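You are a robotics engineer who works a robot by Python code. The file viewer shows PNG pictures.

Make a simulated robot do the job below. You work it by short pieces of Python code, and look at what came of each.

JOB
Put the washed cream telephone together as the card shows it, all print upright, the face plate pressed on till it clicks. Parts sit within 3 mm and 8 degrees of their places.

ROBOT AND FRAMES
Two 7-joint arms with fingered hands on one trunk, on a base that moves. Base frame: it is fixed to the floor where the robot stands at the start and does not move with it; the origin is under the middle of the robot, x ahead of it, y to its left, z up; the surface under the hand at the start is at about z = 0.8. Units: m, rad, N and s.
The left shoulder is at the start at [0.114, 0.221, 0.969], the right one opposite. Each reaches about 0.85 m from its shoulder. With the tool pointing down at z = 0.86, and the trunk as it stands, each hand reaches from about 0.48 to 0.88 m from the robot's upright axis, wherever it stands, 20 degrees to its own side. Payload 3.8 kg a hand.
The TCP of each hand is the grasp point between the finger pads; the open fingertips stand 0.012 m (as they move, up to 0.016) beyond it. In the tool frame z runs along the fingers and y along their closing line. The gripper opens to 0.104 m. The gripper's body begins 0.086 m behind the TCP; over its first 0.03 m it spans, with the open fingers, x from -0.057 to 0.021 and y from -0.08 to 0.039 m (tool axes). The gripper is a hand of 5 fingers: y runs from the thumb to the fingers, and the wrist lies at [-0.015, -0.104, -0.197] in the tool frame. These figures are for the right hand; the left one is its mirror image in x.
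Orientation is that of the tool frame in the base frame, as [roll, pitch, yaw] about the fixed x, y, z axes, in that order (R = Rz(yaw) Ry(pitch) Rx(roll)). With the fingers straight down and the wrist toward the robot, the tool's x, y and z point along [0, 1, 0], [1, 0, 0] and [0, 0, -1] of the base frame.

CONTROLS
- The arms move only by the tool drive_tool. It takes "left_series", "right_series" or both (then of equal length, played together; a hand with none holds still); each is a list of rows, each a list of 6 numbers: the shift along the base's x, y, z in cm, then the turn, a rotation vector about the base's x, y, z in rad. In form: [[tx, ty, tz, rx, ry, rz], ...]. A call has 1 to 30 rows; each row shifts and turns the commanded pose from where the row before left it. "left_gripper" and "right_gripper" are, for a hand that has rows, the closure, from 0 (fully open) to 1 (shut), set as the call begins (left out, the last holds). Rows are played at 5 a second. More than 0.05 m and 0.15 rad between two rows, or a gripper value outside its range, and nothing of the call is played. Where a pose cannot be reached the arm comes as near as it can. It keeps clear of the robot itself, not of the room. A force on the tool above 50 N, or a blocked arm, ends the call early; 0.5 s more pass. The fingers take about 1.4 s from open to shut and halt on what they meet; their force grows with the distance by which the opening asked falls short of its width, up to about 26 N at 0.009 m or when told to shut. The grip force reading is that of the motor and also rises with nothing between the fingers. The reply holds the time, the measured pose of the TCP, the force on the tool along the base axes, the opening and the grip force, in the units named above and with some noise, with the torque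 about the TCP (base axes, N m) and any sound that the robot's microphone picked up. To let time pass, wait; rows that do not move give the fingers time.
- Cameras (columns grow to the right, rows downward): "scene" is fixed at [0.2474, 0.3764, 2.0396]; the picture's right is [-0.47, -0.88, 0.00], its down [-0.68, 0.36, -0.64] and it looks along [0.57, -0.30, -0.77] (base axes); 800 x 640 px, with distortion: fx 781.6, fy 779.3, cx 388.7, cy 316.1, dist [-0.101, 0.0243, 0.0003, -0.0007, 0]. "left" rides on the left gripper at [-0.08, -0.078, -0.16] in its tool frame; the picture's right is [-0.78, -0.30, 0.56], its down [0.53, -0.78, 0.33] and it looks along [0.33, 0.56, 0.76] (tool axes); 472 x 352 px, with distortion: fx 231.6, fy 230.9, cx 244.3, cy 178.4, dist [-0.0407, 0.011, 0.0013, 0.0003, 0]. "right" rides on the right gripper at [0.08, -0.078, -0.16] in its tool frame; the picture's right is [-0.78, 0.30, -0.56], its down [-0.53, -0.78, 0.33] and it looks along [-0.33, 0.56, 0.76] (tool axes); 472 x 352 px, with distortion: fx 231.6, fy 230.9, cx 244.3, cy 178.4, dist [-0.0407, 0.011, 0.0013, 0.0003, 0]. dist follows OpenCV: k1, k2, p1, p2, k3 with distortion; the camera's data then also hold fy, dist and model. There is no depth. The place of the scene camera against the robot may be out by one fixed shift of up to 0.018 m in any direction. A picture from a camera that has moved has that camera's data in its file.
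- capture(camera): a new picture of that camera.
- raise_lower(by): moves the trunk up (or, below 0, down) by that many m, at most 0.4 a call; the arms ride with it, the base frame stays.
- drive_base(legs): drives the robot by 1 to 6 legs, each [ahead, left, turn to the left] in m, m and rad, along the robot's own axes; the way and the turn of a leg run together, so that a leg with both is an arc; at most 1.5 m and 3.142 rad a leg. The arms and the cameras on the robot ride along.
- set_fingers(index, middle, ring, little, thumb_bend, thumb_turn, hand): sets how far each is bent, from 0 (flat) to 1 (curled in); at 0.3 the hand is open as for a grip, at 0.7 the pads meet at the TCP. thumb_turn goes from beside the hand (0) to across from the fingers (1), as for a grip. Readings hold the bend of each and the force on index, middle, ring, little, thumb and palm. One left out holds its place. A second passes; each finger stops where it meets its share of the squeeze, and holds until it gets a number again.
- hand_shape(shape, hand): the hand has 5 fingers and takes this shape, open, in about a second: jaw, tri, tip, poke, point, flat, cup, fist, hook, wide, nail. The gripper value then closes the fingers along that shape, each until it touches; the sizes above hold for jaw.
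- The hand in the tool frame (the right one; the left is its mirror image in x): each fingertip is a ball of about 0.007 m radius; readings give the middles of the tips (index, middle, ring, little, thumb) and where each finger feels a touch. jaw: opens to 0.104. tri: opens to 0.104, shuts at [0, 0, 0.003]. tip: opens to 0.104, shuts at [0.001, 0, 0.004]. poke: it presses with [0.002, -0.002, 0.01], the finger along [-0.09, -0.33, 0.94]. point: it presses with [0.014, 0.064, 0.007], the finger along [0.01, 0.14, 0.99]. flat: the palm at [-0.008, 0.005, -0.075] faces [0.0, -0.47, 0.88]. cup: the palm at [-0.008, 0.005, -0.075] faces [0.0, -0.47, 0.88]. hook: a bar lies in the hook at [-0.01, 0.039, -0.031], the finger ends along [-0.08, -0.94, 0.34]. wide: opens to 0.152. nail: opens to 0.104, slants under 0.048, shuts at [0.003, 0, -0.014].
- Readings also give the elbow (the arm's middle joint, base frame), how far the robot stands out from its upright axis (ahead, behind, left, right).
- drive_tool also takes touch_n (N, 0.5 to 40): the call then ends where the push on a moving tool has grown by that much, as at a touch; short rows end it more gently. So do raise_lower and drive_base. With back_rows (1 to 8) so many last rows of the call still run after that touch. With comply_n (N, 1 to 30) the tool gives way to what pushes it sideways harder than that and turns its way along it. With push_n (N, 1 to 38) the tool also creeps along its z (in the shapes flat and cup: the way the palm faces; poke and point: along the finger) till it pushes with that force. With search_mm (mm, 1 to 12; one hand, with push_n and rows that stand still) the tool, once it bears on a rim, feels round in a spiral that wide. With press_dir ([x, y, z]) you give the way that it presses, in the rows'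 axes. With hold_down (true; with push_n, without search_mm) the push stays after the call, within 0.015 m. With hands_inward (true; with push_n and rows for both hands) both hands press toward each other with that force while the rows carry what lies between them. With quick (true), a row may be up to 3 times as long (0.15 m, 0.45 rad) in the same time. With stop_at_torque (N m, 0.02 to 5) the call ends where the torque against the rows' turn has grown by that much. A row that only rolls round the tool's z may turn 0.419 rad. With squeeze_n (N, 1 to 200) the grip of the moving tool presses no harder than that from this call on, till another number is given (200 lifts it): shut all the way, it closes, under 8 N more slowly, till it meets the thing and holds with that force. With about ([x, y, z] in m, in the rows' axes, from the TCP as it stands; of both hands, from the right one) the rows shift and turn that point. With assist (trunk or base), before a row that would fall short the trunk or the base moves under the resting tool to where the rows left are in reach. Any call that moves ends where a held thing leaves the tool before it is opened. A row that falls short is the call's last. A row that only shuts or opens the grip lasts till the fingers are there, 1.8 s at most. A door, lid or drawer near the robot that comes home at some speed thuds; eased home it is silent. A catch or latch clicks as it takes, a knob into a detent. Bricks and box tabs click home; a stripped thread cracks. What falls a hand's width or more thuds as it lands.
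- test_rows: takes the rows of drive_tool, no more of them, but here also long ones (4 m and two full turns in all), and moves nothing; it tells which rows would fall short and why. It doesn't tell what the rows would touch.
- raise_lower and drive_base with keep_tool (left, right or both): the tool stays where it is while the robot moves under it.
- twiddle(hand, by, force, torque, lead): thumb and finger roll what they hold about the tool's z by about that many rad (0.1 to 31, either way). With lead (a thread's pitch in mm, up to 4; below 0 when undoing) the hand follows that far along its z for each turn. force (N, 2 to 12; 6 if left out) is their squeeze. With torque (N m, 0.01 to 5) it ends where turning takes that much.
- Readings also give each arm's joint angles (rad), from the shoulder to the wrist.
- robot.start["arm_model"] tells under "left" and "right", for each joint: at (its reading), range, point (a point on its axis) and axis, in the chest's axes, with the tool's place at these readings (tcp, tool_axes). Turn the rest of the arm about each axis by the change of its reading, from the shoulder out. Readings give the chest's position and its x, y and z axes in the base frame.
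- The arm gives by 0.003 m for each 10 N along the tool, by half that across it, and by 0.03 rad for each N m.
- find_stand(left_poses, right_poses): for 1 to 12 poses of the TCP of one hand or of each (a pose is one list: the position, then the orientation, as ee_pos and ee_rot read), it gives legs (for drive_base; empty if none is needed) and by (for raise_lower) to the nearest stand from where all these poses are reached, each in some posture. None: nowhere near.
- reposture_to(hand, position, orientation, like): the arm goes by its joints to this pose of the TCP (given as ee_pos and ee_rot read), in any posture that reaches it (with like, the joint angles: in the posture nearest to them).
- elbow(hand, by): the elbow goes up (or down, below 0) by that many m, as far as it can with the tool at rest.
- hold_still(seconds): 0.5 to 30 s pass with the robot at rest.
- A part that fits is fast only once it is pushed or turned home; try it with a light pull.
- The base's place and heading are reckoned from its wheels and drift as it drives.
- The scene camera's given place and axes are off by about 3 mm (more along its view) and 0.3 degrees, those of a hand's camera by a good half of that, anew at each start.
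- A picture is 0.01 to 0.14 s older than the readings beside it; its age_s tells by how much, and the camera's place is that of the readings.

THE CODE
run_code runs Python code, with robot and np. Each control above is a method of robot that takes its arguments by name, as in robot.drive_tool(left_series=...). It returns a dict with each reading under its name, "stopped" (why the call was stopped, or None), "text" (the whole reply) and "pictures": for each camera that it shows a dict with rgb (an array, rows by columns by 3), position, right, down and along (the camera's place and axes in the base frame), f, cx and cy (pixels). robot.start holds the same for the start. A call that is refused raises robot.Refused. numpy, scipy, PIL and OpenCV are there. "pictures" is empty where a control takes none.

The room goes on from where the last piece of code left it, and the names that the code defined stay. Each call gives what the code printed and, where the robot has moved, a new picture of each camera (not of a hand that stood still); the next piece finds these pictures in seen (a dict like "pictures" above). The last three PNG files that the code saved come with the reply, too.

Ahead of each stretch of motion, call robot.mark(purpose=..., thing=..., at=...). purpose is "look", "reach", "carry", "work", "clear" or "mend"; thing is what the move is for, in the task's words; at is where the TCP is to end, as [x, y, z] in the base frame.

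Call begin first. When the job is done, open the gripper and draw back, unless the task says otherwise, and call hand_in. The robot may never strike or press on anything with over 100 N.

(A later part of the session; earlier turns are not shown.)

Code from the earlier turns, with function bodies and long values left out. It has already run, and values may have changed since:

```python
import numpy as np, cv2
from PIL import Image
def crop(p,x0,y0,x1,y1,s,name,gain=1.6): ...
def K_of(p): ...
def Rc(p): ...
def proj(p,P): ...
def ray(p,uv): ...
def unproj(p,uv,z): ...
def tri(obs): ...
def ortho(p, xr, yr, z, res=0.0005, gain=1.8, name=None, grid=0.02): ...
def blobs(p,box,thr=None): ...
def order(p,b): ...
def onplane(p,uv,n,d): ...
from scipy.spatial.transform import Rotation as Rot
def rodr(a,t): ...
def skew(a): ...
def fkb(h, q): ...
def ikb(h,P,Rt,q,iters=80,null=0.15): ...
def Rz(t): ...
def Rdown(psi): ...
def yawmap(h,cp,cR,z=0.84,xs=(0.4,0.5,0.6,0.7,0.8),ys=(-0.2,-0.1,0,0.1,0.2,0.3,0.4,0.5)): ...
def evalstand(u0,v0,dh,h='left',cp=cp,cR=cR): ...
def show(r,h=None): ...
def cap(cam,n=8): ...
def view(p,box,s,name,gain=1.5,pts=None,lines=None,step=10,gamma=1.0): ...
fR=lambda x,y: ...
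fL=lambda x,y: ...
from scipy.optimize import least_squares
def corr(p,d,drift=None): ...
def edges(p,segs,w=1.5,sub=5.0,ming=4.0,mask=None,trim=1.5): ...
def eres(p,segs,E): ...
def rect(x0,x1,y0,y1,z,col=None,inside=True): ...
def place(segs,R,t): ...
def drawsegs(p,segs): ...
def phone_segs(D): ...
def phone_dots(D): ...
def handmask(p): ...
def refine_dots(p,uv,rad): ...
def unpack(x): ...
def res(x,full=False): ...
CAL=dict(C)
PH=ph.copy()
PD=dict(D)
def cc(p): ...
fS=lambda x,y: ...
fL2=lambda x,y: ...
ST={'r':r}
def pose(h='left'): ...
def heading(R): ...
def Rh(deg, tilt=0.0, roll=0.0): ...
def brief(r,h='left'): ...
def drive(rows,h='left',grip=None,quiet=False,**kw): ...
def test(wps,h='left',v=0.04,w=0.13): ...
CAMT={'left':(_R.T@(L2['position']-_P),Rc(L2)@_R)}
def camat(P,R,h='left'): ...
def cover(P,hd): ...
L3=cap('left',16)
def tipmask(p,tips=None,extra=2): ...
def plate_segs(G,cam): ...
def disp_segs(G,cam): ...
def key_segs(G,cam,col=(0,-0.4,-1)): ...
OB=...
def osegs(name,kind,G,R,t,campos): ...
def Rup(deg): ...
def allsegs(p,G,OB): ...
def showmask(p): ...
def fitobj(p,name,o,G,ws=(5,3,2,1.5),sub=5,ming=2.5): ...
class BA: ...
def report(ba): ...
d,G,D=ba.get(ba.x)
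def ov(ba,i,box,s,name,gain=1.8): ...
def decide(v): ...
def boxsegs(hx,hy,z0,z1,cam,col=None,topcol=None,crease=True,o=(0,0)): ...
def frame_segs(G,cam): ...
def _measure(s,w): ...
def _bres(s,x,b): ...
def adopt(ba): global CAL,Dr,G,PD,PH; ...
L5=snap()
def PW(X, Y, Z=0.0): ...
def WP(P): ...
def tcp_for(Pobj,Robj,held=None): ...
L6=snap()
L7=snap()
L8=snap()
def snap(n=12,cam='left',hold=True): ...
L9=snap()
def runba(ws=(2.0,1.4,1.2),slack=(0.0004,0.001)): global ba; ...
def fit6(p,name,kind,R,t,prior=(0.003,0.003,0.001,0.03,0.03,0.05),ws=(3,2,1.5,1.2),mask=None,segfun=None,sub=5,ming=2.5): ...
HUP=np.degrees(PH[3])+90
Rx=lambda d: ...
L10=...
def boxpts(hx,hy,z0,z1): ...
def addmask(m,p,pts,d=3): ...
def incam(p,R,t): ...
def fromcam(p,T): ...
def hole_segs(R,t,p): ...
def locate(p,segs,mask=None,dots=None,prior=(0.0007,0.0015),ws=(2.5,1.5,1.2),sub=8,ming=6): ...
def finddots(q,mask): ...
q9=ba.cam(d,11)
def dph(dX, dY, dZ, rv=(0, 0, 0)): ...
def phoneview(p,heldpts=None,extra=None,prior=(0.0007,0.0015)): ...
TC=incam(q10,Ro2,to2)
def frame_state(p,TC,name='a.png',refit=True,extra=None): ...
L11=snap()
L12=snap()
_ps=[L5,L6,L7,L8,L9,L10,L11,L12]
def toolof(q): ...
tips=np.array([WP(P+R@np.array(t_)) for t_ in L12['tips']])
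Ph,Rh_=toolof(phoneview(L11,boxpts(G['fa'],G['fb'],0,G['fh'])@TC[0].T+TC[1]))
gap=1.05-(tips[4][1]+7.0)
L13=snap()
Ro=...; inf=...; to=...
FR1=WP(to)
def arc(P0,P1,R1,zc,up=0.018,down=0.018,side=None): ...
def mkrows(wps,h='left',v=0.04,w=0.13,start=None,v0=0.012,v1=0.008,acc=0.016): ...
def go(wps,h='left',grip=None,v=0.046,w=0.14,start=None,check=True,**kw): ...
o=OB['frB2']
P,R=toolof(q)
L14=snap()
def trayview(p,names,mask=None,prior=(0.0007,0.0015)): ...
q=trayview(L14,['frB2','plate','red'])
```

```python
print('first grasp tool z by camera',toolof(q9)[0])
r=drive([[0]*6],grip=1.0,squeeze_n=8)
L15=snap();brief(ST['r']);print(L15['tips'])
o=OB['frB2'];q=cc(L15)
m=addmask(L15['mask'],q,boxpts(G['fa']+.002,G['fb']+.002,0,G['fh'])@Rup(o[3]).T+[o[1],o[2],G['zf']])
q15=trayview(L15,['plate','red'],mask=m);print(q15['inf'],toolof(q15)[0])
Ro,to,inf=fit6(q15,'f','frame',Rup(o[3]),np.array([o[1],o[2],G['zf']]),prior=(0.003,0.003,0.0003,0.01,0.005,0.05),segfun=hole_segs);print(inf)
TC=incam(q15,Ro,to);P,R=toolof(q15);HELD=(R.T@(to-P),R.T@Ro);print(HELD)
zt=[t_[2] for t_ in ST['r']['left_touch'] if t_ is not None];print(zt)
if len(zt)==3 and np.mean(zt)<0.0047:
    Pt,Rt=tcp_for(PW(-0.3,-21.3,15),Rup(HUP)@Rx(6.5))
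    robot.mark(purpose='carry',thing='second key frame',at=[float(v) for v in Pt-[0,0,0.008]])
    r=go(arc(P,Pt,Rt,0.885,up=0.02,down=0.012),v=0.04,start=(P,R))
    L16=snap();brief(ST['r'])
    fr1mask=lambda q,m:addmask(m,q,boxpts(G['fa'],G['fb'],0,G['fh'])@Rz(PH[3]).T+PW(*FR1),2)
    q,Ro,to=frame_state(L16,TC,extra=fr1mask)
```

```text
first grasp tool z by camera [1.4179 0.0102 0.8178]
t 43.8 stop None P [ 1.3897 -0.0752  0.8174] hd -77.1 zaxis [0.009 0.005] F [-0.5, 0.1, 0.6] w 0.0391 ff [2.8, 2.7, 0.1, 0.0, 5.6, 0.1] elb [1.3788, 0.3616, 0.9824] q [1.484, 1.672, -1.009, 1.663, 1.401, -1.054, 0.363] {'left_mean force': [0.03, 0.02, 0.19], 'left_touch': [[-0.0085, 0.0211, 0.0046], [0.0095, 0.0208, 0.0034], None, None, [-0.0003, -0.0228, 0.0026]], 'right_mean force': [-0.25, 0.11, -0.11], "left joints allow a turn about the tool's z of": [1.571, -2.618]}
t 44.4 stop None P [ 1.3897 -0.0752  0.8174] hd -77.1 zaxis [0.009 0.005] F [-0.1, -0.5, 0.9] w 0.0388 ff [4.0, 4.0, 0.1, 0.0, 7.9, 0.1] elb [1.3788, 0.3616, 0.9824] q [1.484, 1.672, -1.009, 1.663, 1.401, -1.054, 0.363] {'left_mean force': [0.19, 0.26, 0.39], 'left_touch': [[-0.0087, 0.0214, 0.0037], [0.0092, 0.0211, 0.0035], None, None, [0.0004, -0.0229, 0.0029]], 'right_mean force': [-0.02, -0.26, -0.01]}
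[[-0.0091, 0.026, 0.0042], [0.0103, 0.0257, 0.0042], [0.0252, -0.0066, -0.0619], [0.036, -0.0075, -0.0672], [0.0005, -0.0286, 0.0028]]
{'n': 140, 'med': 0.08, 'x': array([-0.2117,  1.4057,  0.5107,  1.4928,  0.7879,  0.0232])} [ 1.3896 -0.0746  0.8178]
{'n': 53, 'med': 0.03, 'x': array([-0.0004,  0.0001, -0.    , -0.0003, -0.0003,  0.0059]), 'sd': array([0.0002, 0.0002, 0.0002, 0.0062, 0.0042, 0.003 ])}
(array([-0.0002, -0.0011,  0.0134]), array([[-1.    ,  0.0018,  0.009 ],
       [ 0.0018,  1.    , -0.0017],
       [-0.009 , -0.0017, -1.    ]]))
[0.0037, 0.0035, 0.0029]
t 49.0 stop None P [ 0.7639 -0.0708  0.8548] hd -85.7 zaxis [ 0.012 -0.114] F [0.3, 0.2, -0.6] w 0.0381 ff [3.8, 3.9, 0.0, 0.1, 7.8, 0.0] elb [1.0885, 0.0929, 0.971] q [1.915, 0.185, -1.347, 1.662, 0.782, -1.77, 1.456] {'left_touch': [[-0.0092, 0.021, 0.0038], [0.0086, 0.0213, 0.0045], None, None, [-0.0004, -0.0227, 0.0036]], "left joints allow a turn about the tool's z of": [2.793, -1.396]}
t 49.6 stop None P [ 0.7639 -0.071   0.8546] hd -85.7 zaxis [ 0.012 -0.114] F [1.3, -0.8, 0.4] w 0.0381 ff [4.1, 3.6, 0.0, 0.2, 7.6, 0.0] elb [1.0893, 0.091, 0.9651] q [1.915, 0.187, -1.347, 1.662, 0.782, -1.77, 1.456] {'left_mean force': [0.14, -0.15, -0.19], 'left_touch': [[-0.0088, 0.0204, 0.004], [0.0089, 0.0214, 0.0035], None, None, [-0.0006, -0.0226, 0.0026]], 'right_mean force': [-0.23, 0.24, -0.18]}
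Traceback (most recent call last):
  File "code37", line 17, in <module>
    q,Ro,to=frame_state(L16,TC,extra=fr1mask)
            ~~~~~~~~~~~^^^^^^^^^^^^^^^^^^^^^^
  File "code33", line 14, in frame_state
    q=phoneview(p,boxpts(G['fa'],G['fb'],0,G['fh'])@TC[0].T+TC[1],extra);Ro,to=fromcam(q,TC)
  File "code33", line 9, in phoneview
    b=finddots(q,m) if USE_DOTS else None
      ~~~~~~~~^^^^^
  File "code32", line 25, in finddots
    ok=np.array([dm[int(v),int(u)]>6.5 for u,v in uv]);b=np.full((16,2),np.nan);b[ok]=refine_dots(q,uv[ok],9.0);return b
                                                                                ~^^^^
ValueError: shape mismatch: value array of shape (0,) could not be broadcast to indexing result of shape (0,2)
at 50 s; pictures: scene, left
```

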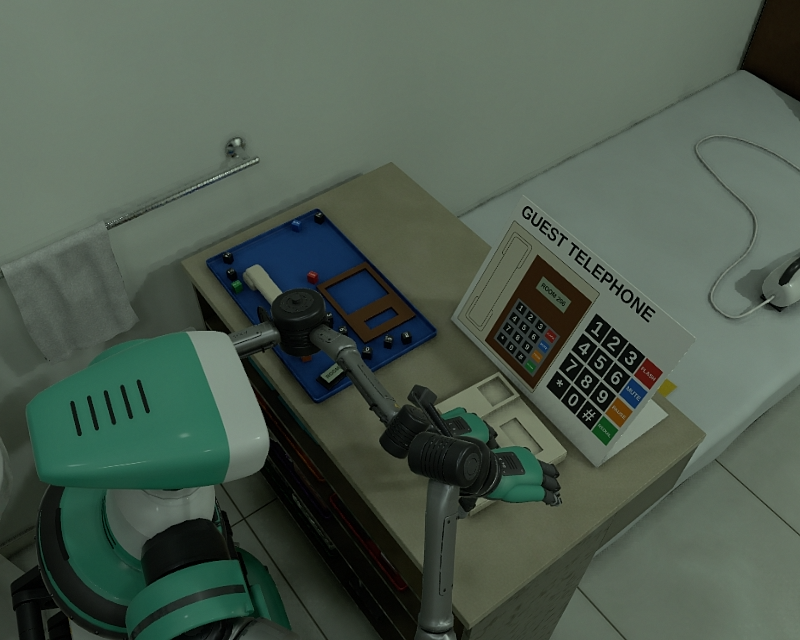

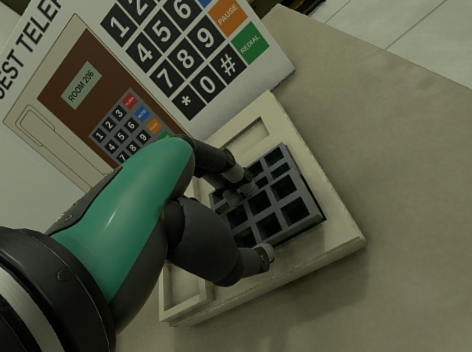

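```python
FRS=[(np.eye(3),FR1.copy())]   # frames in phone axes (R, mm)
KEYS_IN={}
def locate2(p,groups,prior=(0.0008,0.002),ws=(2.5,1.5,1.2)):
    """groups: (segs,mask,sub,ming,sigma)"""
    x=np.zeros(6);pr=np.array([prior[0]]*3+[prior[1]]*3)
    for w in ws:
        Es=[edges(corr(p,x),g[0],w=w,sub=g[2],ming=g[3],mask=g[1]) for g in groups];sg=np.concatenate([np.full(len(E),g[4]) for E,g in zip(Es,groups)]);wt=np.ones(len(sg))
        ee=lambda x:np.concatenate([eres(corr(p,x),g[0],E) for g,E in zip(groups,Es)])
        for it in range(3):
            x=least_squares(lambda x:np.r_[wt*ee(x)/sg,x/pr],x,x_scale=pr).x;e=ee(x);wt=1/np.sqrt(1+(e/(0.3*max(1,w/1.3)))**2)
    q=corr(p,x);q['inf']=dict(n=[len(E) for E in Es],med=[round(float(np.median(np.abs(eres(q,g[0],E)))),2) if E else None for g,E in zip(groups,Es)],x=(x*1000).round(1));return q
def phoneview(p,heldpts=None,extra=None,prior=(0.0008,0.002)):
    q=cc(p);m=p['mask'].copy();Rp=Rz(PH[3])
    if heldpts is not None: m=addmask(m,q,heldpts@Rc(q)+q['position'])
    if extra is not None: m=extra(q,m)
    for k,c in KEYS_IN.items(): m=addmask(m,q,boxpts(G['ka'],G['kb'],G['fh'],G['kh'])@Rp.T+PW(c[0],c[1],0),2)
    m2=m.copy();hs=[]
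    for Rf,tf in FRS:
        m2=addmask(m2,q,boxpts(G['fa'],G['fb'],0.005,G['fh'])@(Rp@Rf).T+PW(*tf),2);hs+=hole_segs(Rp@Rf,PW(*tf),q)
    q=locate2(q,[(place(phone_segs(PD),Rp,PH[:3]),m2,8,6,0.35),(hs,m,5,2.5,0.25)],prior);q['m1']=m;return q
q,Ro,to=frame_state(L16,TC)
view(L16,(150,80,380,320),5,'a.png',1.5,lines=drawsegs(q,place(phone_segs(PD),Rz(PH[3]),PH[:3])+osegs('f','frame',G,Ro,to,q['position'])+hole_segs(Rz(PH[3]),PW(*FR1),q)))
P,R=toolof(q);print(np.array([WP(P+R@np.array(t_)) for t_ in L16['tips']])[[0,1,4]])
```

```text
cam {'n': [68, 22], 'med': [0.14, 0.12], 'x': array([-0.1,  0.7, -0.5,  0.1,  0.6,  2.8])}
 as held [ -0.273  -23.0446  14.6696] [ 6.5169 -0.4012 -0.0478]
 refit [ -0.0172 -23.0046  14.6377] [ 6.725   0.2047 -0.0706] 54 0.04
[[  8.6565   2.8089  26.7778]
 [-10.7441   2.5499  26.7865]
 [  0.0379 -50.7593  21.8719]]
at 50 s; pictures: a.png
```

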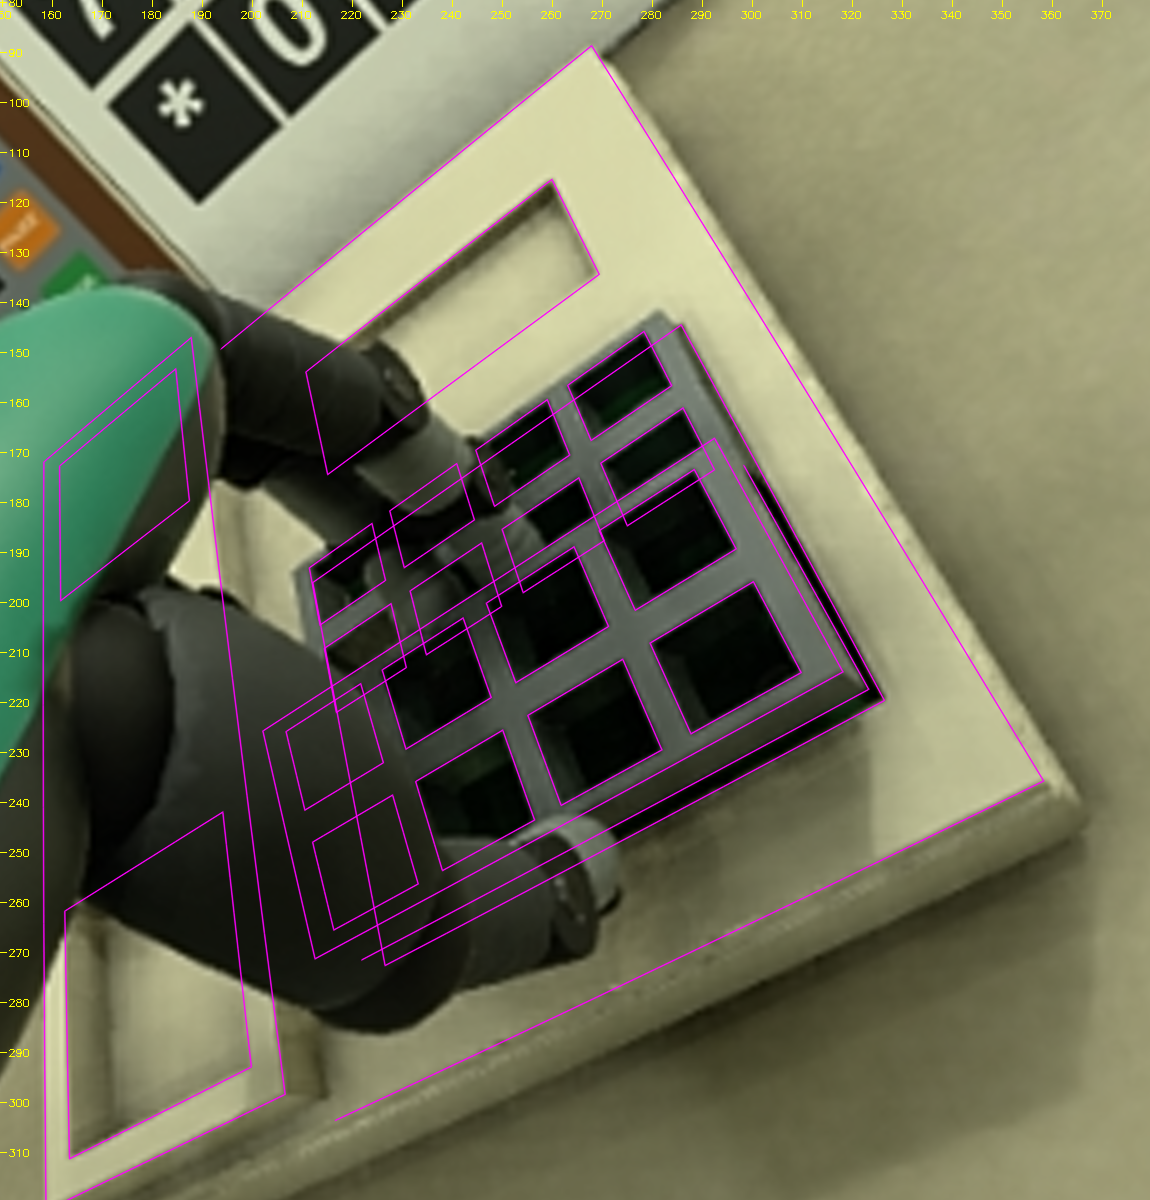

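```python
TC=incam(q,Ro,to)
r=drive([dph(-0.45,1.6,-2),dph(0,0,-1.5)]+[dph(0,0,-0.8)]*9,touch_n=3.0)
L17=snap();brief(ST['r']);q,Ro,to=frame_state(L17,TC)
```

```text
t 52.3 stop stopped in row 11 (left hand): the force on the tool changed by as much as was asked; the commanded pose now lies on the row's line, as far along as the tool got P [ 0.7642 -0.072   0.8478] hd -85.7 zaxis [ 0.014 -0.116] F [-0.2, -0.6, 0.9] w 0.0381 ff [3.8, 5.8, 0.0, 0.0, 7.9, 0.0] elb [1.0912, 0.0922, 0.9638] q [1.902, 0.19, -1.353, 1.662, 0.77, -1.761, 1.456] {'left_touch': [[-0.0094, 0.0212, 0.0041], [0.0092, 0.0221, 0.0064], None, None, [0.0, -0.0226, 0.0031]], "left joints allow a turn about the tool's z of": [2.793, -1.396], 'stopped in row 11 (left hand)': "the force on the tool changed by as much as was asked; the commanded pose now lies on the row's line, as far along as the tool got"}
t 52.8 stop None P [ 0.7642 -0.072   0.8478] hd -85.7 zaxis [ 0.012 -0.116] F [-0.1, 0.0, 0.5] w 0.0381 ff [3.7, 6.0, 0.0, 0.0, 7.9, 0.0] elb [1.0912, 0.0922, 0.9638] q [1.902, 0.19, -1.353, 1.662, 0.77, -1.761, 1.456] {'left_mean force': [0.2, 0.2, 1.64], 'left_touch': [[-0.0088, 0.0203, 0.0043], [0.0087, 0.0222, 0.0057], None, None, [-0.0001, -0.0223, 0.0033]], 'right_mean force': [-0.23, 0.28, 0.0]}
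cam {'n': [69, 23], 'med': [0.13, 0.13], 'x': array([-0.3,  1. , -1.2,  0.5,  1. ,  0.8])}
 as held [ -0.8903 -20.8339   8.475 ] [ 6.8207  0.2464 -0.0356]
 refit [ -1.0328 -20.88     8.5   ] [ 6.9036  0.446  -0.4593] 55 0.05
at 53 s; pictures: scene, left, a.png
```

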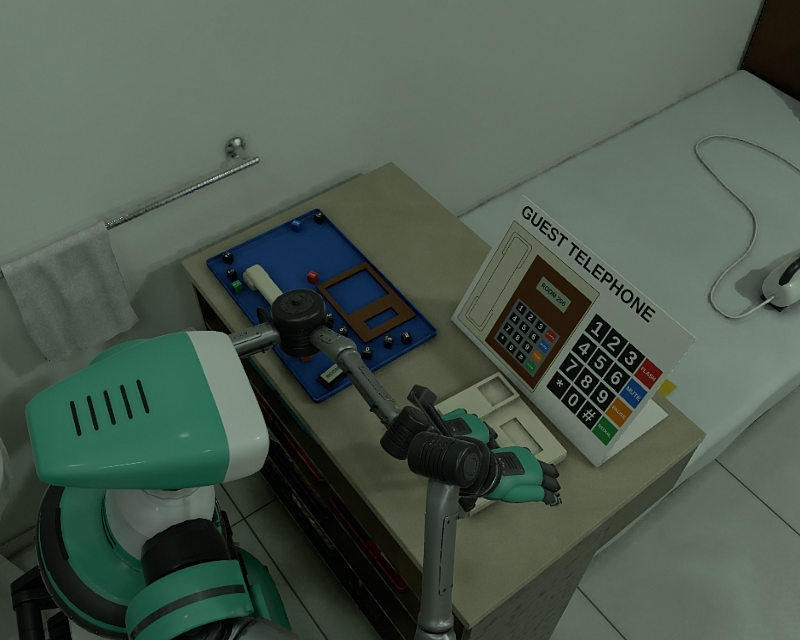

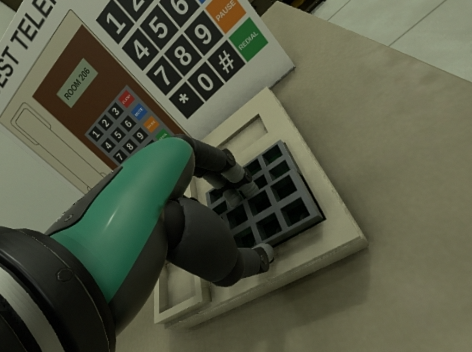

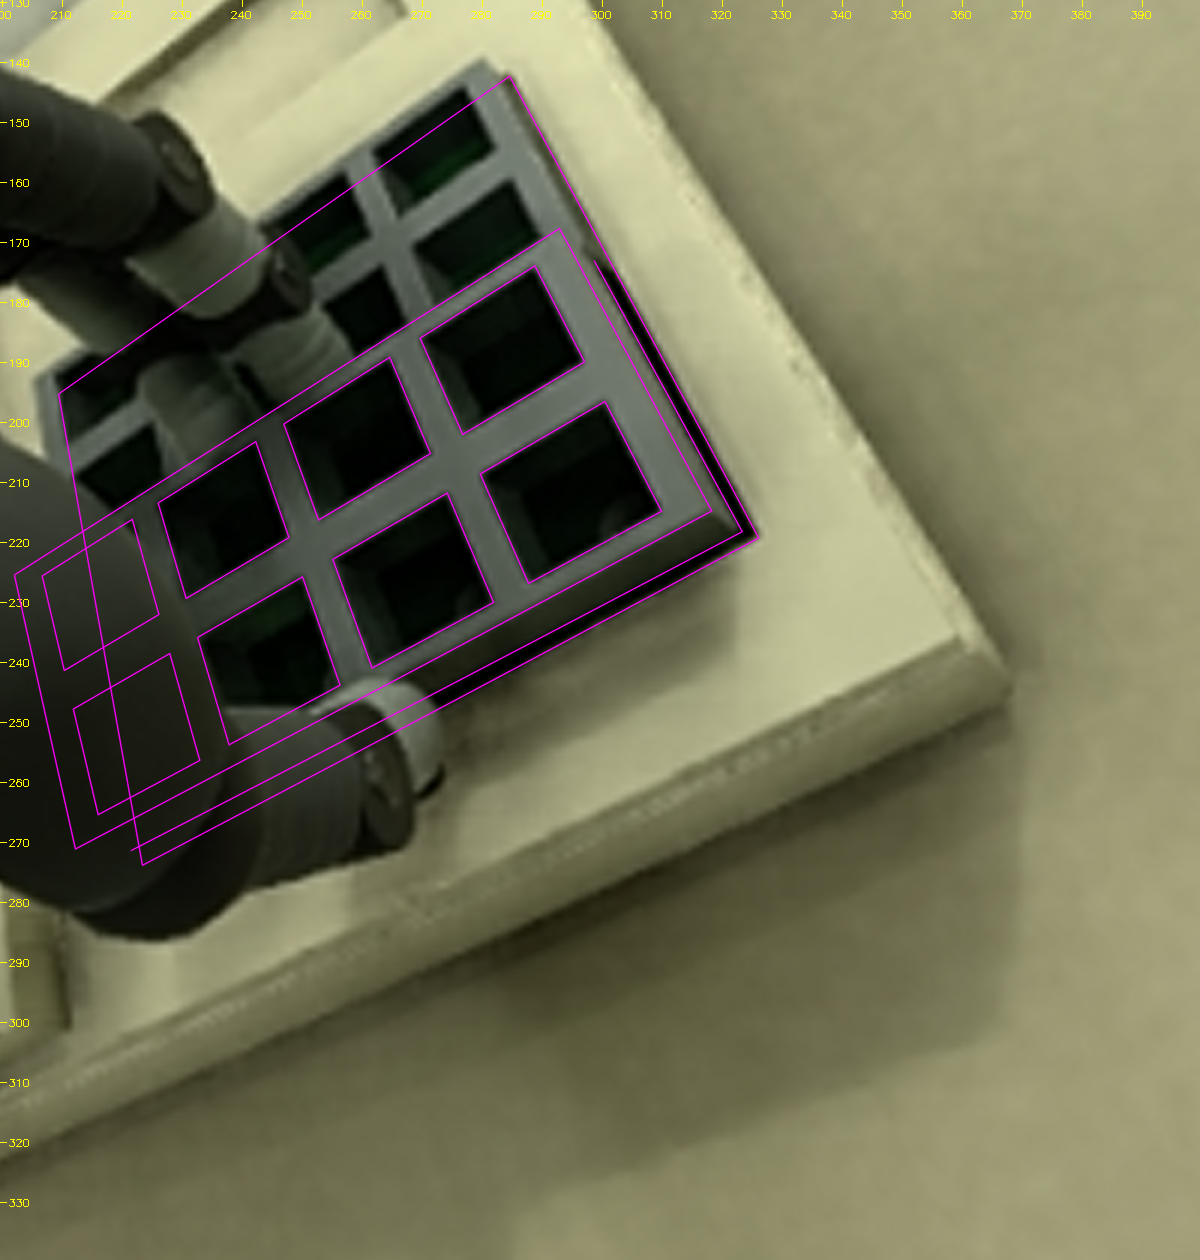

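```python
r=drive([dph(0.55,-0.4,0.0,(0.3,-0.3,0.4)),dph(0,-0.25,-0.8,(1.3,0,0))])
L18=snap();brief(ST['r']);q,Ro,to=frame_state(L18,incam(q,Ro,to))
```

```text
t 53.5 stop None P [ 0.7628 -0.0711  0.8477] hd -85.2 zaxis [ 0.011 -0.135] F [0.3, -0.3, 2.4] w 0.0379 ff [4.5, 3.7, 0.0, 0.1, 11.4, 0.0] elb [1.0912, 0.0922, 0.9638] q [1.902, 0.188, -1.361, 1.672, 0.749, -1.768, 1.475] {'left_touch': [[-0.0092, 0.0213, 0.0035], [0.0076, 0.0214, 0.0038], None, None, [-0.0008, -0.025, 0.0052]], "left joints allow a turn about the tool's z of": [2.793, -1.571]}
t 54.0 stop None P [ 0.763  -0.0708  0.8477] hd -85.1 zaxis [ 0.008 -0.14 ] F [-0.1, -1.5, 3.5] w 0.0379 ff [4.5, 4.0, 0.0, 0.1, 12.2, 0.1] elb [1.0876, 0.0944, 0.962] q [1.901, 0.192, -1.361, 1.682, 0.745, -1.766, 1.484] {'left_mean force': [-0.36, -0.52, 3.53], 'left_touch': [[-0.0088, 0.0215, 0.0041], [0.0095, 0.0212, 0.0038], None, None, [-0.0007, -0.0255, 0.0056]], 'right_mean force': [0.05, 0.06, 0.07]}
cam {'n': [56, 23], 'med': [0.14, 0.11], 'x': array([-0.5, -0.1, -0.5,  0.4,  0.1,  0.2])}
 as held [ -0.7815 -21.9838   9.0882] [ 8.2887 -0.017   0.1993]
 refit [ -0.6218 -21.6217   9.082 ] [ 7.8808 -0.6148  0.2483] 54 0.03
at 54 s; pictures: scene, a.png
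```

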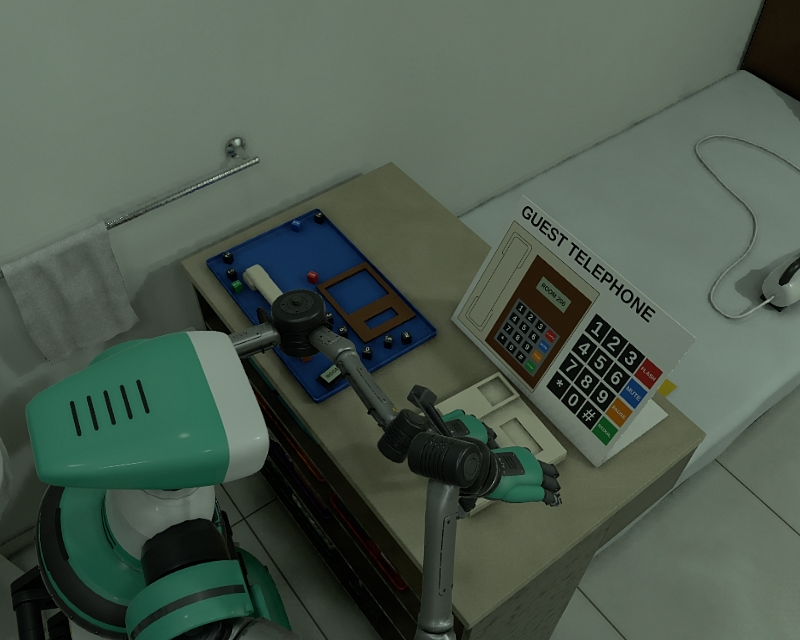

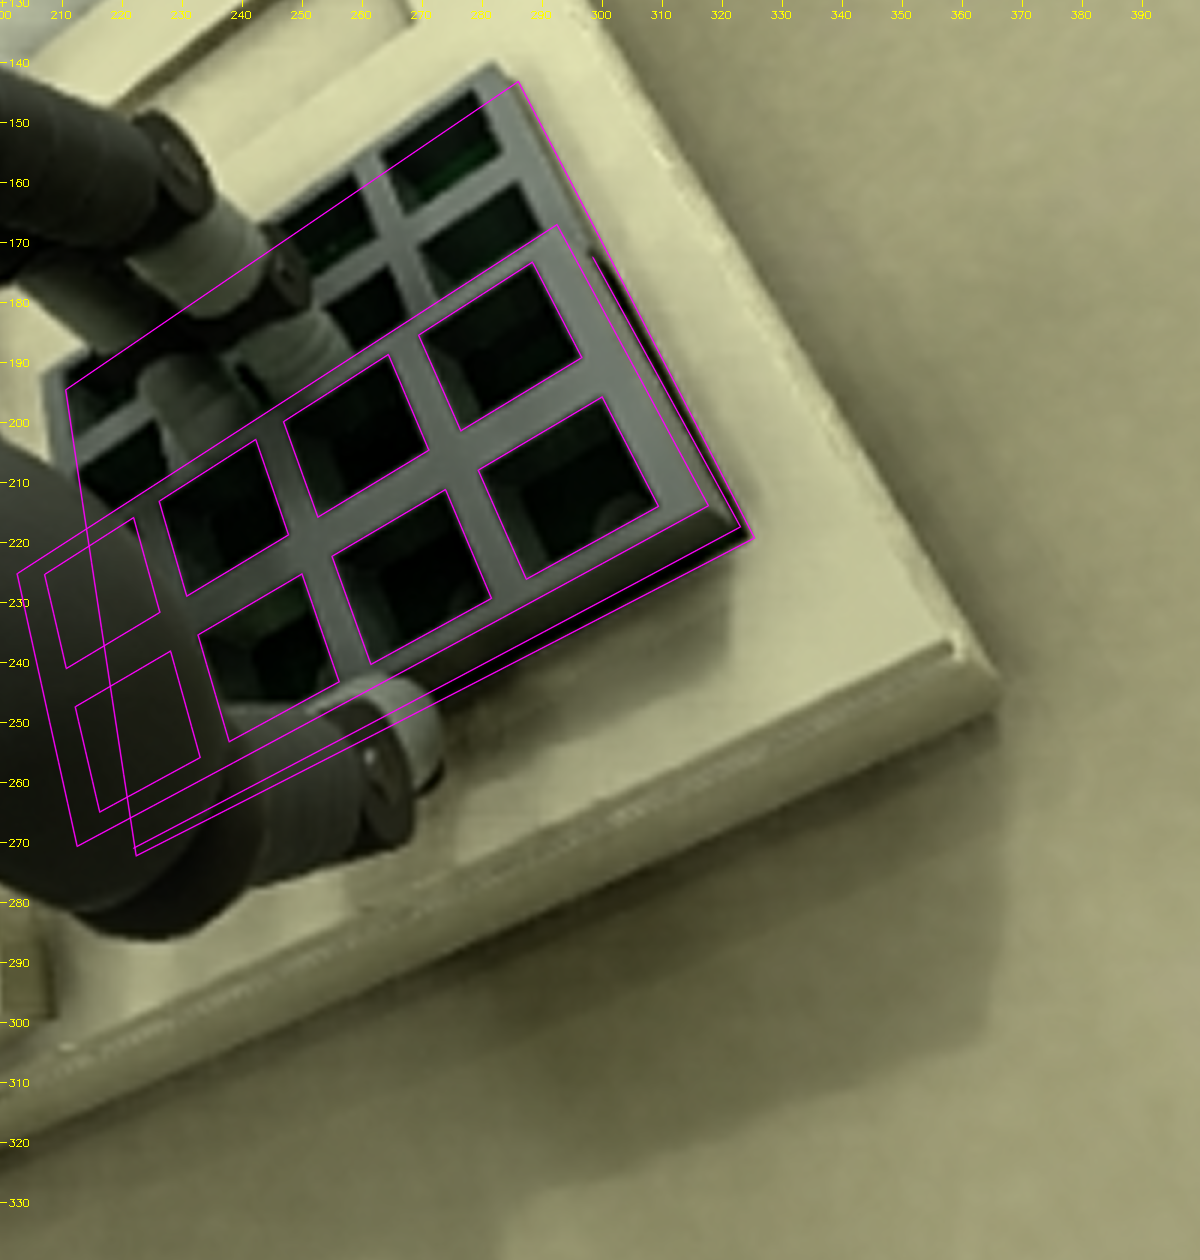

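```python
r=drive([dph(0.2,0.2,0.9)])
robot.mark(purpose='clear',thing='second key frame',at=[float(v) for v in pose()[0]+[0,0,0.03]])
r=drive([dph(0,0,0.2)],grip=0.53)
L19=snap();brief(ST['r'])
q=phoneview(L19,extra=lambda q,m:addmask(m,q,boxpts(G['fa']+.001,G['fb']+.001,0.004,0.02)@Rz(PH[3]).T+PW(0,-21.5,0)))
Ro,to,inf=fit6(q,'f','frame',Rup(HUP),PW(-0.4,-21.5,0),prior=(0.001,0.0015,0.004,0.1,0.06,0.02),segfun=hole_segs,ws=(4,3,2,1.5,1.2));print(q['inf'],WP(to),np.degrees(Rot.from_matrix(Rz(PH[3]).T@Ro).as_rotvec()),inf)
view(L19,(190,120,380,310),6,'a.png',1.5,lines=drawsegs(q,place(phone_segs(PD)[:4],Rz(PH[3]),PH[:3])+osegs('f','frame',G,Ro,to,q['position'])))
```

```text
t 54.4 stop None P [ 0.7629 -0.0709  0.8478] hd -85.1 zaxis [ 0.01 -0.14] F [-0.8, 0.9, 2.4] w 0.0379 ff [4.3, 3.8, 0.0, 0.0, 9.8, 0.1] elb [1.0876, 0.0944, 0.962] q [1.901, 0.192, -1.361, 1.679, 0.745, -1.766, 1.482] {'left_touch': [[-0.0093, 0.0218, 0.0041], [0.0096, 0.021, 0.0041], None, None, [-0.001, -0.0236, 0.004]], "left joints allow a turn about the tool's z of": [2.793, -1.571]}
t 55.9 stop None P [ 0.7638 -0.0735  0.8485] hd -85.1 zaxis [ 0.01 -0.14] F [0.3, -1.0, 4.6] w 0.049 ff [0.0, 0.0, 0.0, 0.0, 4.4, 0.0] elb [1.09, 0.0935, 0.965] q [1.901, 0.188, -1.36, 1.674, 0.744, -1.765, 1.478] {'left_touch': [None, None, None, None, [-0.0035, -0.0371, 0.011]], "left joints allow a turn about the tool's z of": [2.793, -1.571]}
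t 56.4 stop None P [ 0.7638 -0.0735  0.8489] hd -85.1 zaxis [ 0.01 -0.14] F [0.5, -1.1, 5.7] w 0.0491 ff [0.0, 0.1, 0.0, 0.1, 4.5, 0.1] elb [1.09, 0.0935, 0.965] q [1.901, 0.188, -1.36, 1.672, 0.745, -1.765, 1.477] {'left_mean force': [0.53, -1.27, 4.29], 'left_touch': [None, None, None, None, [-0.0044, -0.0378, 0.0115]], 'right_mean force': [-0.18, -0.09, 0.04]}
{'n': [51, 24], 'med': [0.11, 0.1], 'x': array([ 0.5,  0.2, -0.1,  0.5, -0.8,  2. ])} [ -0.6727 -20.6368   0.1154] [ 0.066  -0.1175 -0.3312] {'n': 58, 'med': 0.03, 'x': array([ 0.0003, -0.0008,  0.0001, -0.0013,  0.002 , -0.0062]), 'sd': array([0.0003, 0.0003, 0.0005, 0.0068, 0.0064, 0.0036])}
at 56 s; pictures: scene, left, a.png
```

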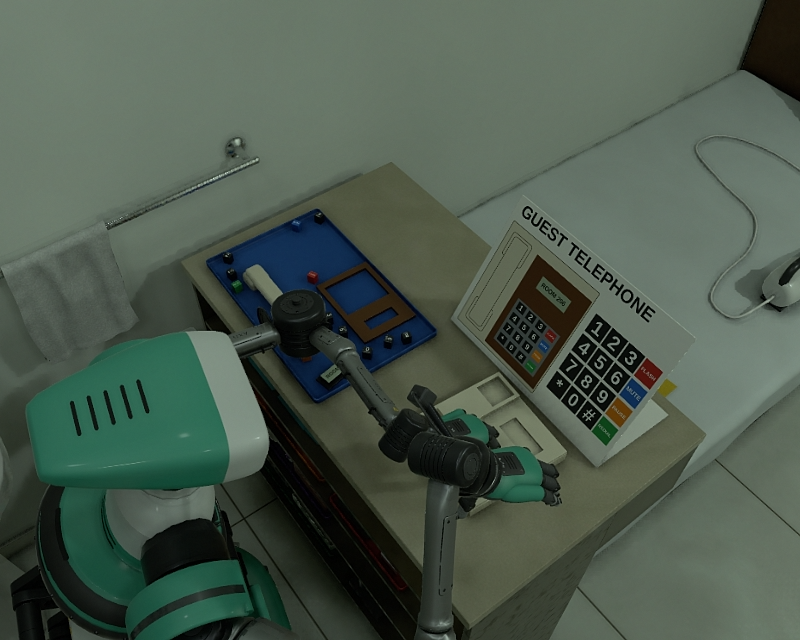

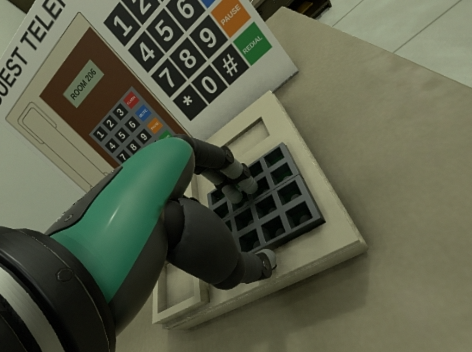

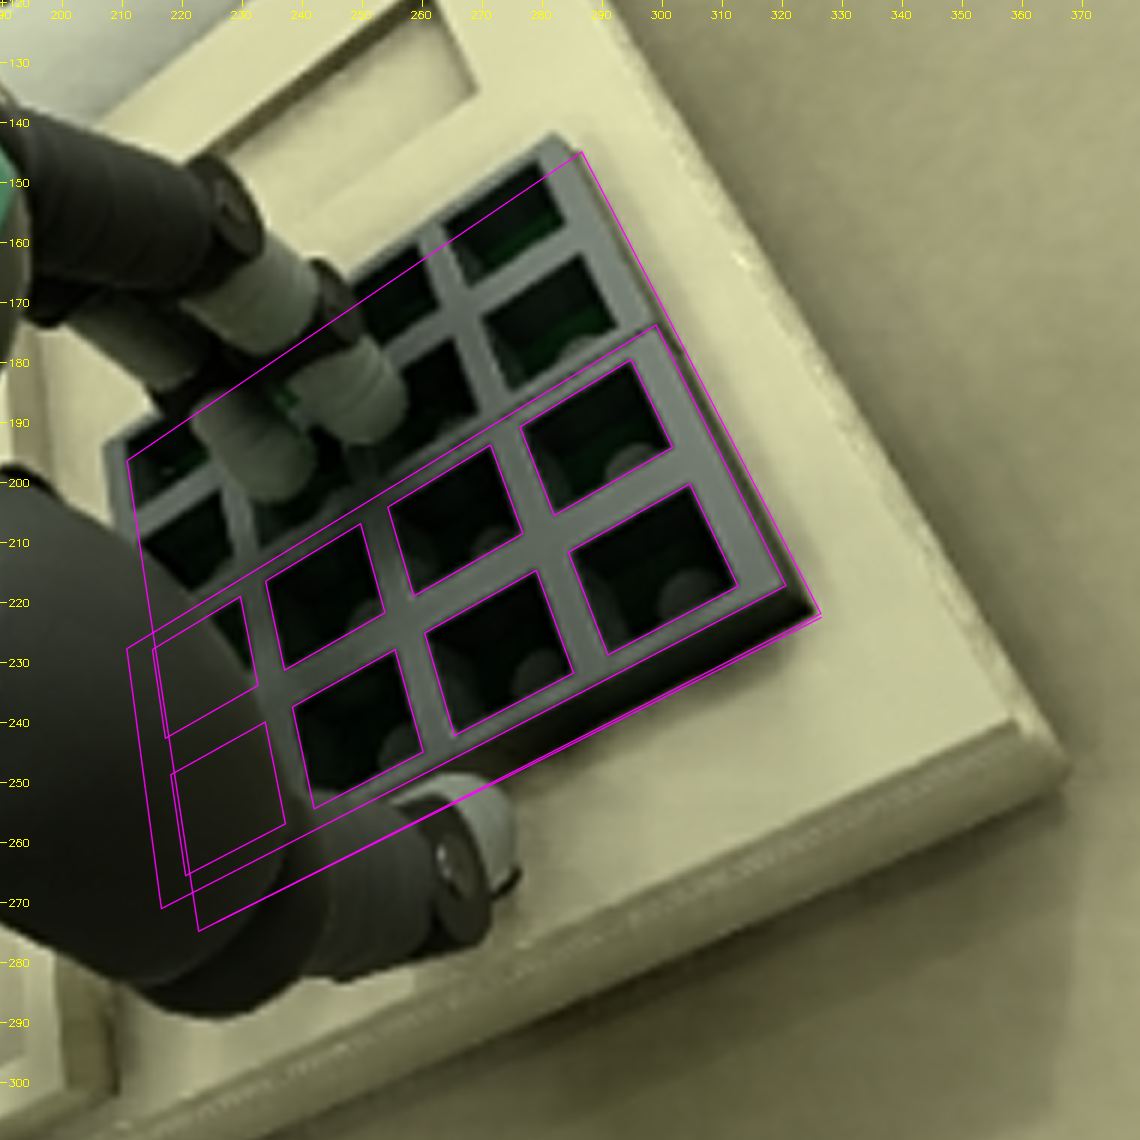

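```python
FRS.append((Rz(np.radians(-0.3)),np.array([-0.65,-20.6,0.])));FRS[0][1][2]=0
P,R=toolof(q)
r=go([(P+[0,0,0.015],None),(P+[0.012,0,0.035],None)],start=(P,R))
L20=snap()
o=OB['red'];robot.mark(purpose='reach',thing='FLASH key',at=[o[1],o[2],0.828])
r=robot.hand_shape(shape='tip',hand='left');ST['r']=r;print(r['left_fingertips'])
P,R=pose();Pt=np.array([o[1],o[2],0.845])
r=go([(P+[0.05,0,0.005],None),(Pt+[-0.05,-0.008,0.035],Rh(o[3]-2)),(Pt+[-0.012,-0.002,0.02],Rh(o[3])),(Pt,None)],grip=0.77)
L21=snap();brief(ST['r']);print(L21['tips'])
q=trayview(L21,['plate']);print(q['inf'],toolof(q)[0]);o2,n,e=fitobj(q,'red',o,G,ws=(2,1.5),sub=4);print(o,o2,n,e)
view(showmask(L21),(170,100,472,352),4,'a.png',1.8,lines=drawsegs(q,allsegs(q,G,{'plate':OB['plate'],'red':o2})))
q=phoneview(L20);print(q['inf'])
view(L20,(190,120,380,310),6,'b.png',1.5,lines=drawsegs(q,place(phone_segs(PD),Rz(PH[3]),PH[:3])+sum([hole_segs(Rz(PH[3])@Rf,PW(*tf),q) for Rf,tf in FRS],[])))
```

```text
t 57.7 stop None P [ 0.7762 -0.0734  0.8814] hd -85.2 zaxis [ 0.011 -0.141] F [0.4, 0.3, -0.1] w 0.049 ff [0.1, 0.1, 0.0, 0.0, 0.1, 0.0] elb [1.0971, 0.0941, 0.9909] q [1.995, 0.225, -1.361, 1.686, 0.84, -1.768, 1.468] {"left joints allow a turn about the tool's z of": [2.793, -1.571]}
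[[-0.0002, 0.0576, 0.002], [0.0092, -0.0046, -0.0449], [0.0255, -0.0077, -0.055], [0.0361, -0.0095, -0.0611], [-0.0004, -0.059, 0.0011]]
t 62.8 stop None P [ 1.3084 -0.0142  0.8449] hd -58.1 zaxis [0.005 0.004] F [0.7, 0.2, 1.2] w 0.0245 ff [0.0, 0.0, 0.1, 0.0, 0.0, 0.0] elb [1.3805, 0.3862, 0.9833] q [1.81, 1.749, -1.222, 2.105, 1.154, -1.395, 1.009] {"left joints allow a turn about the tool's z of": [2.618, -0.873]}
t 63.3 stop None P [ 1.3083 -0.0142  0.8449] hd -58.1 zaxis [0.005 0.004] F [0.2, 0.2, -0.5] w 0.0245 ff [0.0, 0.0, 0.0, 0.0, 0.0, 0.0] elb [1.3805, 0.3862, 0.9833] q [1.81, 1.749, -1.222, 2.105, 1.154, -1.395, 1.009] {'left_mean force': [0.32, 0.18, 0.17], 'right_mean force': [0.53, -0.36, 0.13]}
[[0.0, 0.0187, 0.0033], [0.0095, -0.003, -0.0474], [0.0255, -0.0077, -0.055], [0.0359, -0.0073, -0.0613], [0.0, -0.0206, 0.0025]]
{'n': 166, 'med': 0.18, 'x': array([ 0.9068,  0.5201,  0.7568, -1.732 , -0.773 ,  0.704 ])} [ 1.3093 -0.0147  0.8445]
['key', np.float64(1.311303178277308), np.float64(-0.01613345360482011), np.float64(-58.02246067747147)] ['key', np.float64(1.3112886345613999), np.float64(-0.01629061097679963), np.float64(-57.33724236630456)] 13 0.17360971637107825
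{'n': [91, 119], 'med': [0.16, 0.07], 'x': array([-0.7,  0.1,  1.2, -1.5,  1.2,  0.4])}
at 63 s; pictures: scene, left, a.png, b.png
```

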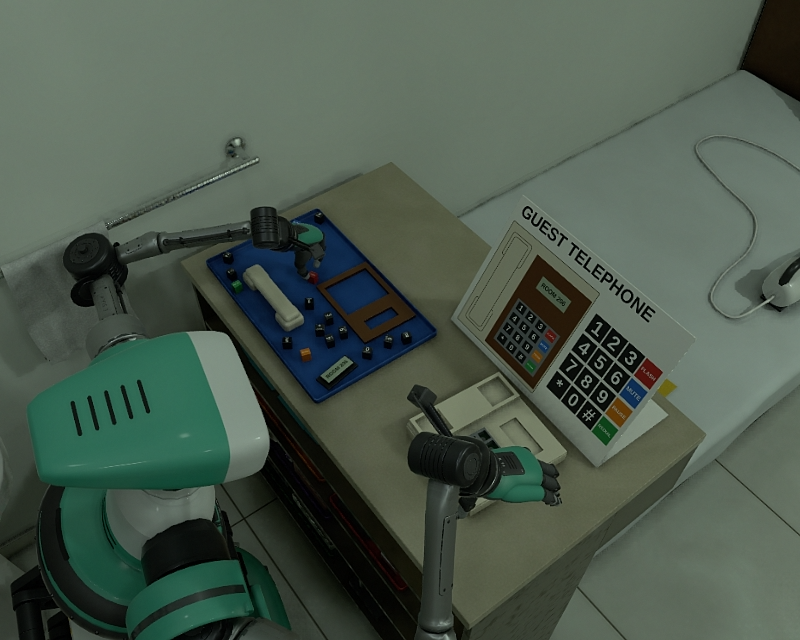

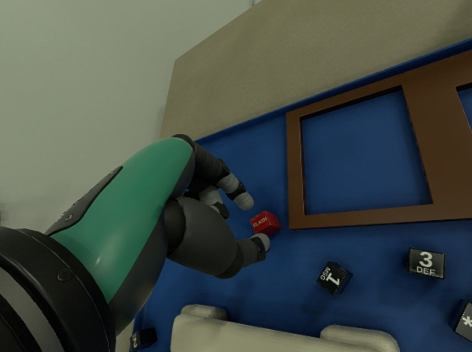

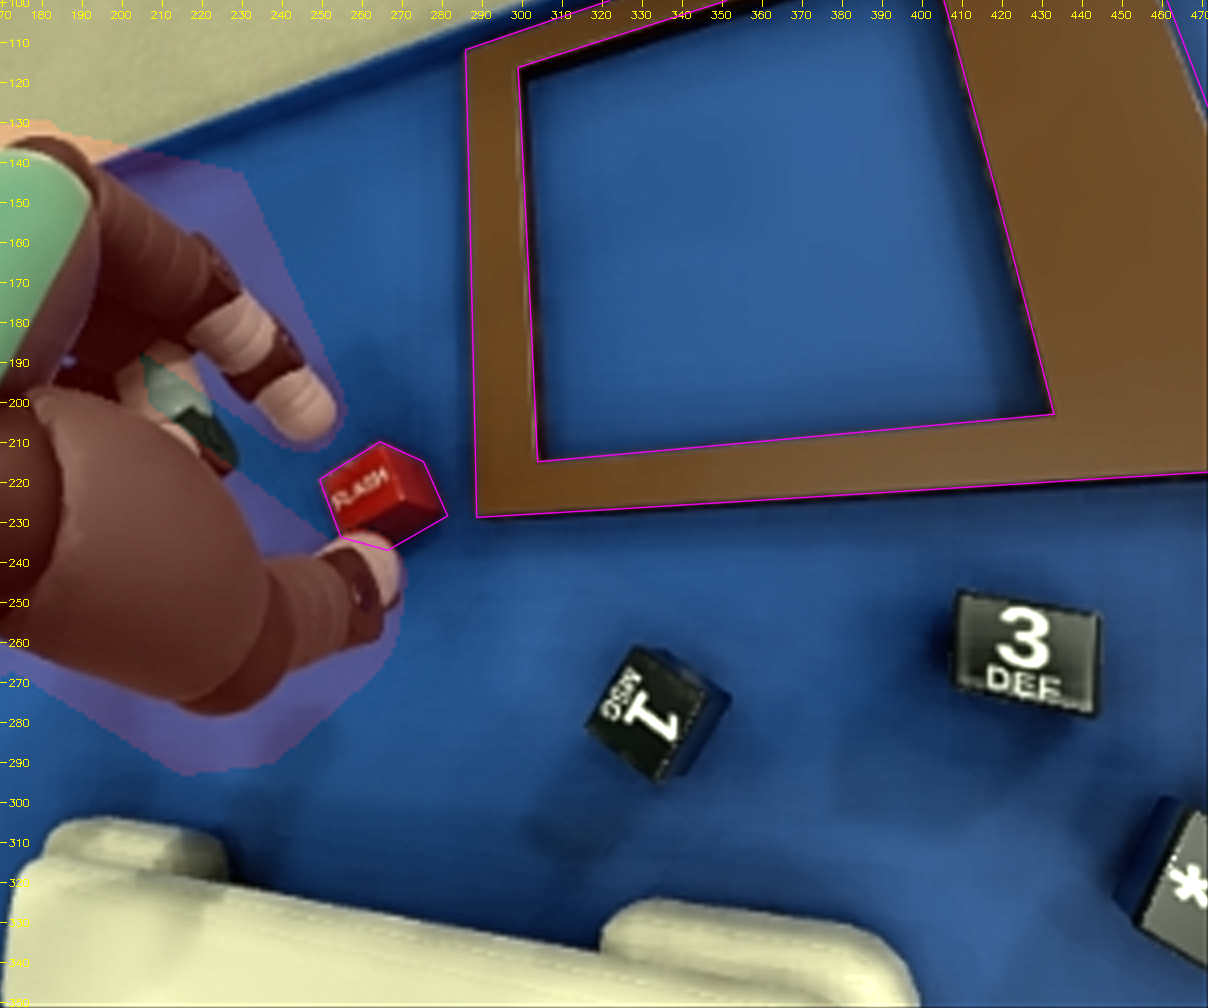

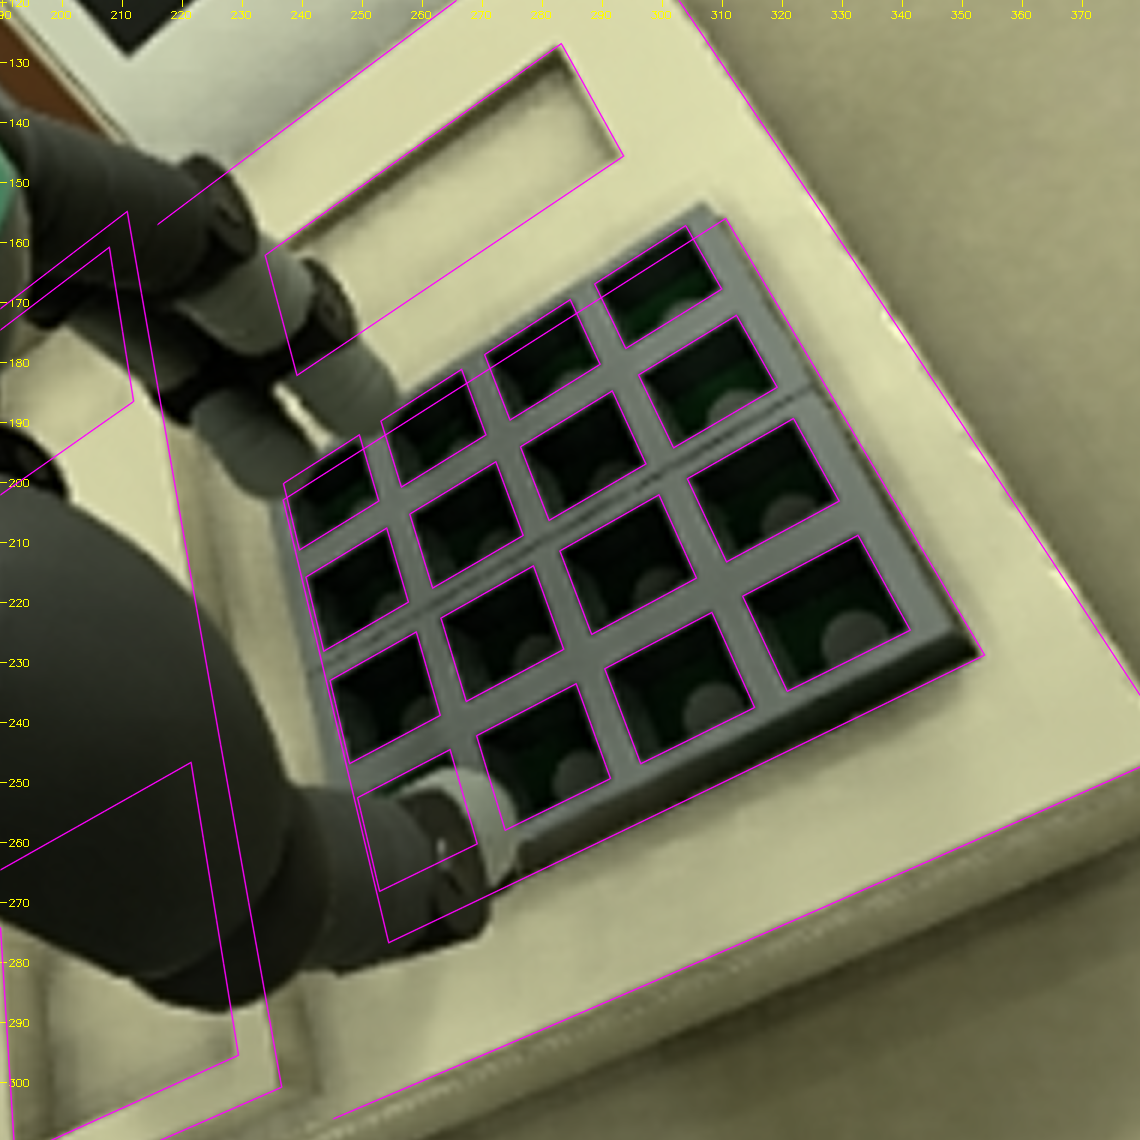

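```python
a1=view(L21,(240,200,290,245),12,None,2.2);a2=view(L21,(310,255,360,300),12,None,3.0,gamma=0.7)
a3=view(L20,(300,195,350,240),12,None,3.0,gamma=0.6);a4=view(L14,(265,165,315,210),12,None,3.0,gamma=0.7)
Image.fromarray(np.vstack([np.hstack([a1,a2]),np.hstack([a3,a4])])).save('a.png')
ortho(trayview(L21,['plate']),(1.16,1.28),(-0.04,0.06),0.8258,res=0.00012,name='b.png',gain=2.2,grid=0.01)
a1=view(L3,(350,70,400,135),10,None,3.0,gamma=0.7);a2=view(L7,(380,180,430,245),10,None,2.0)
Image.fromarray(np.hstack([a1,a2])).save('c.png')
```

```text
at 63 s; pictures: a.png, b.png, c.png
```

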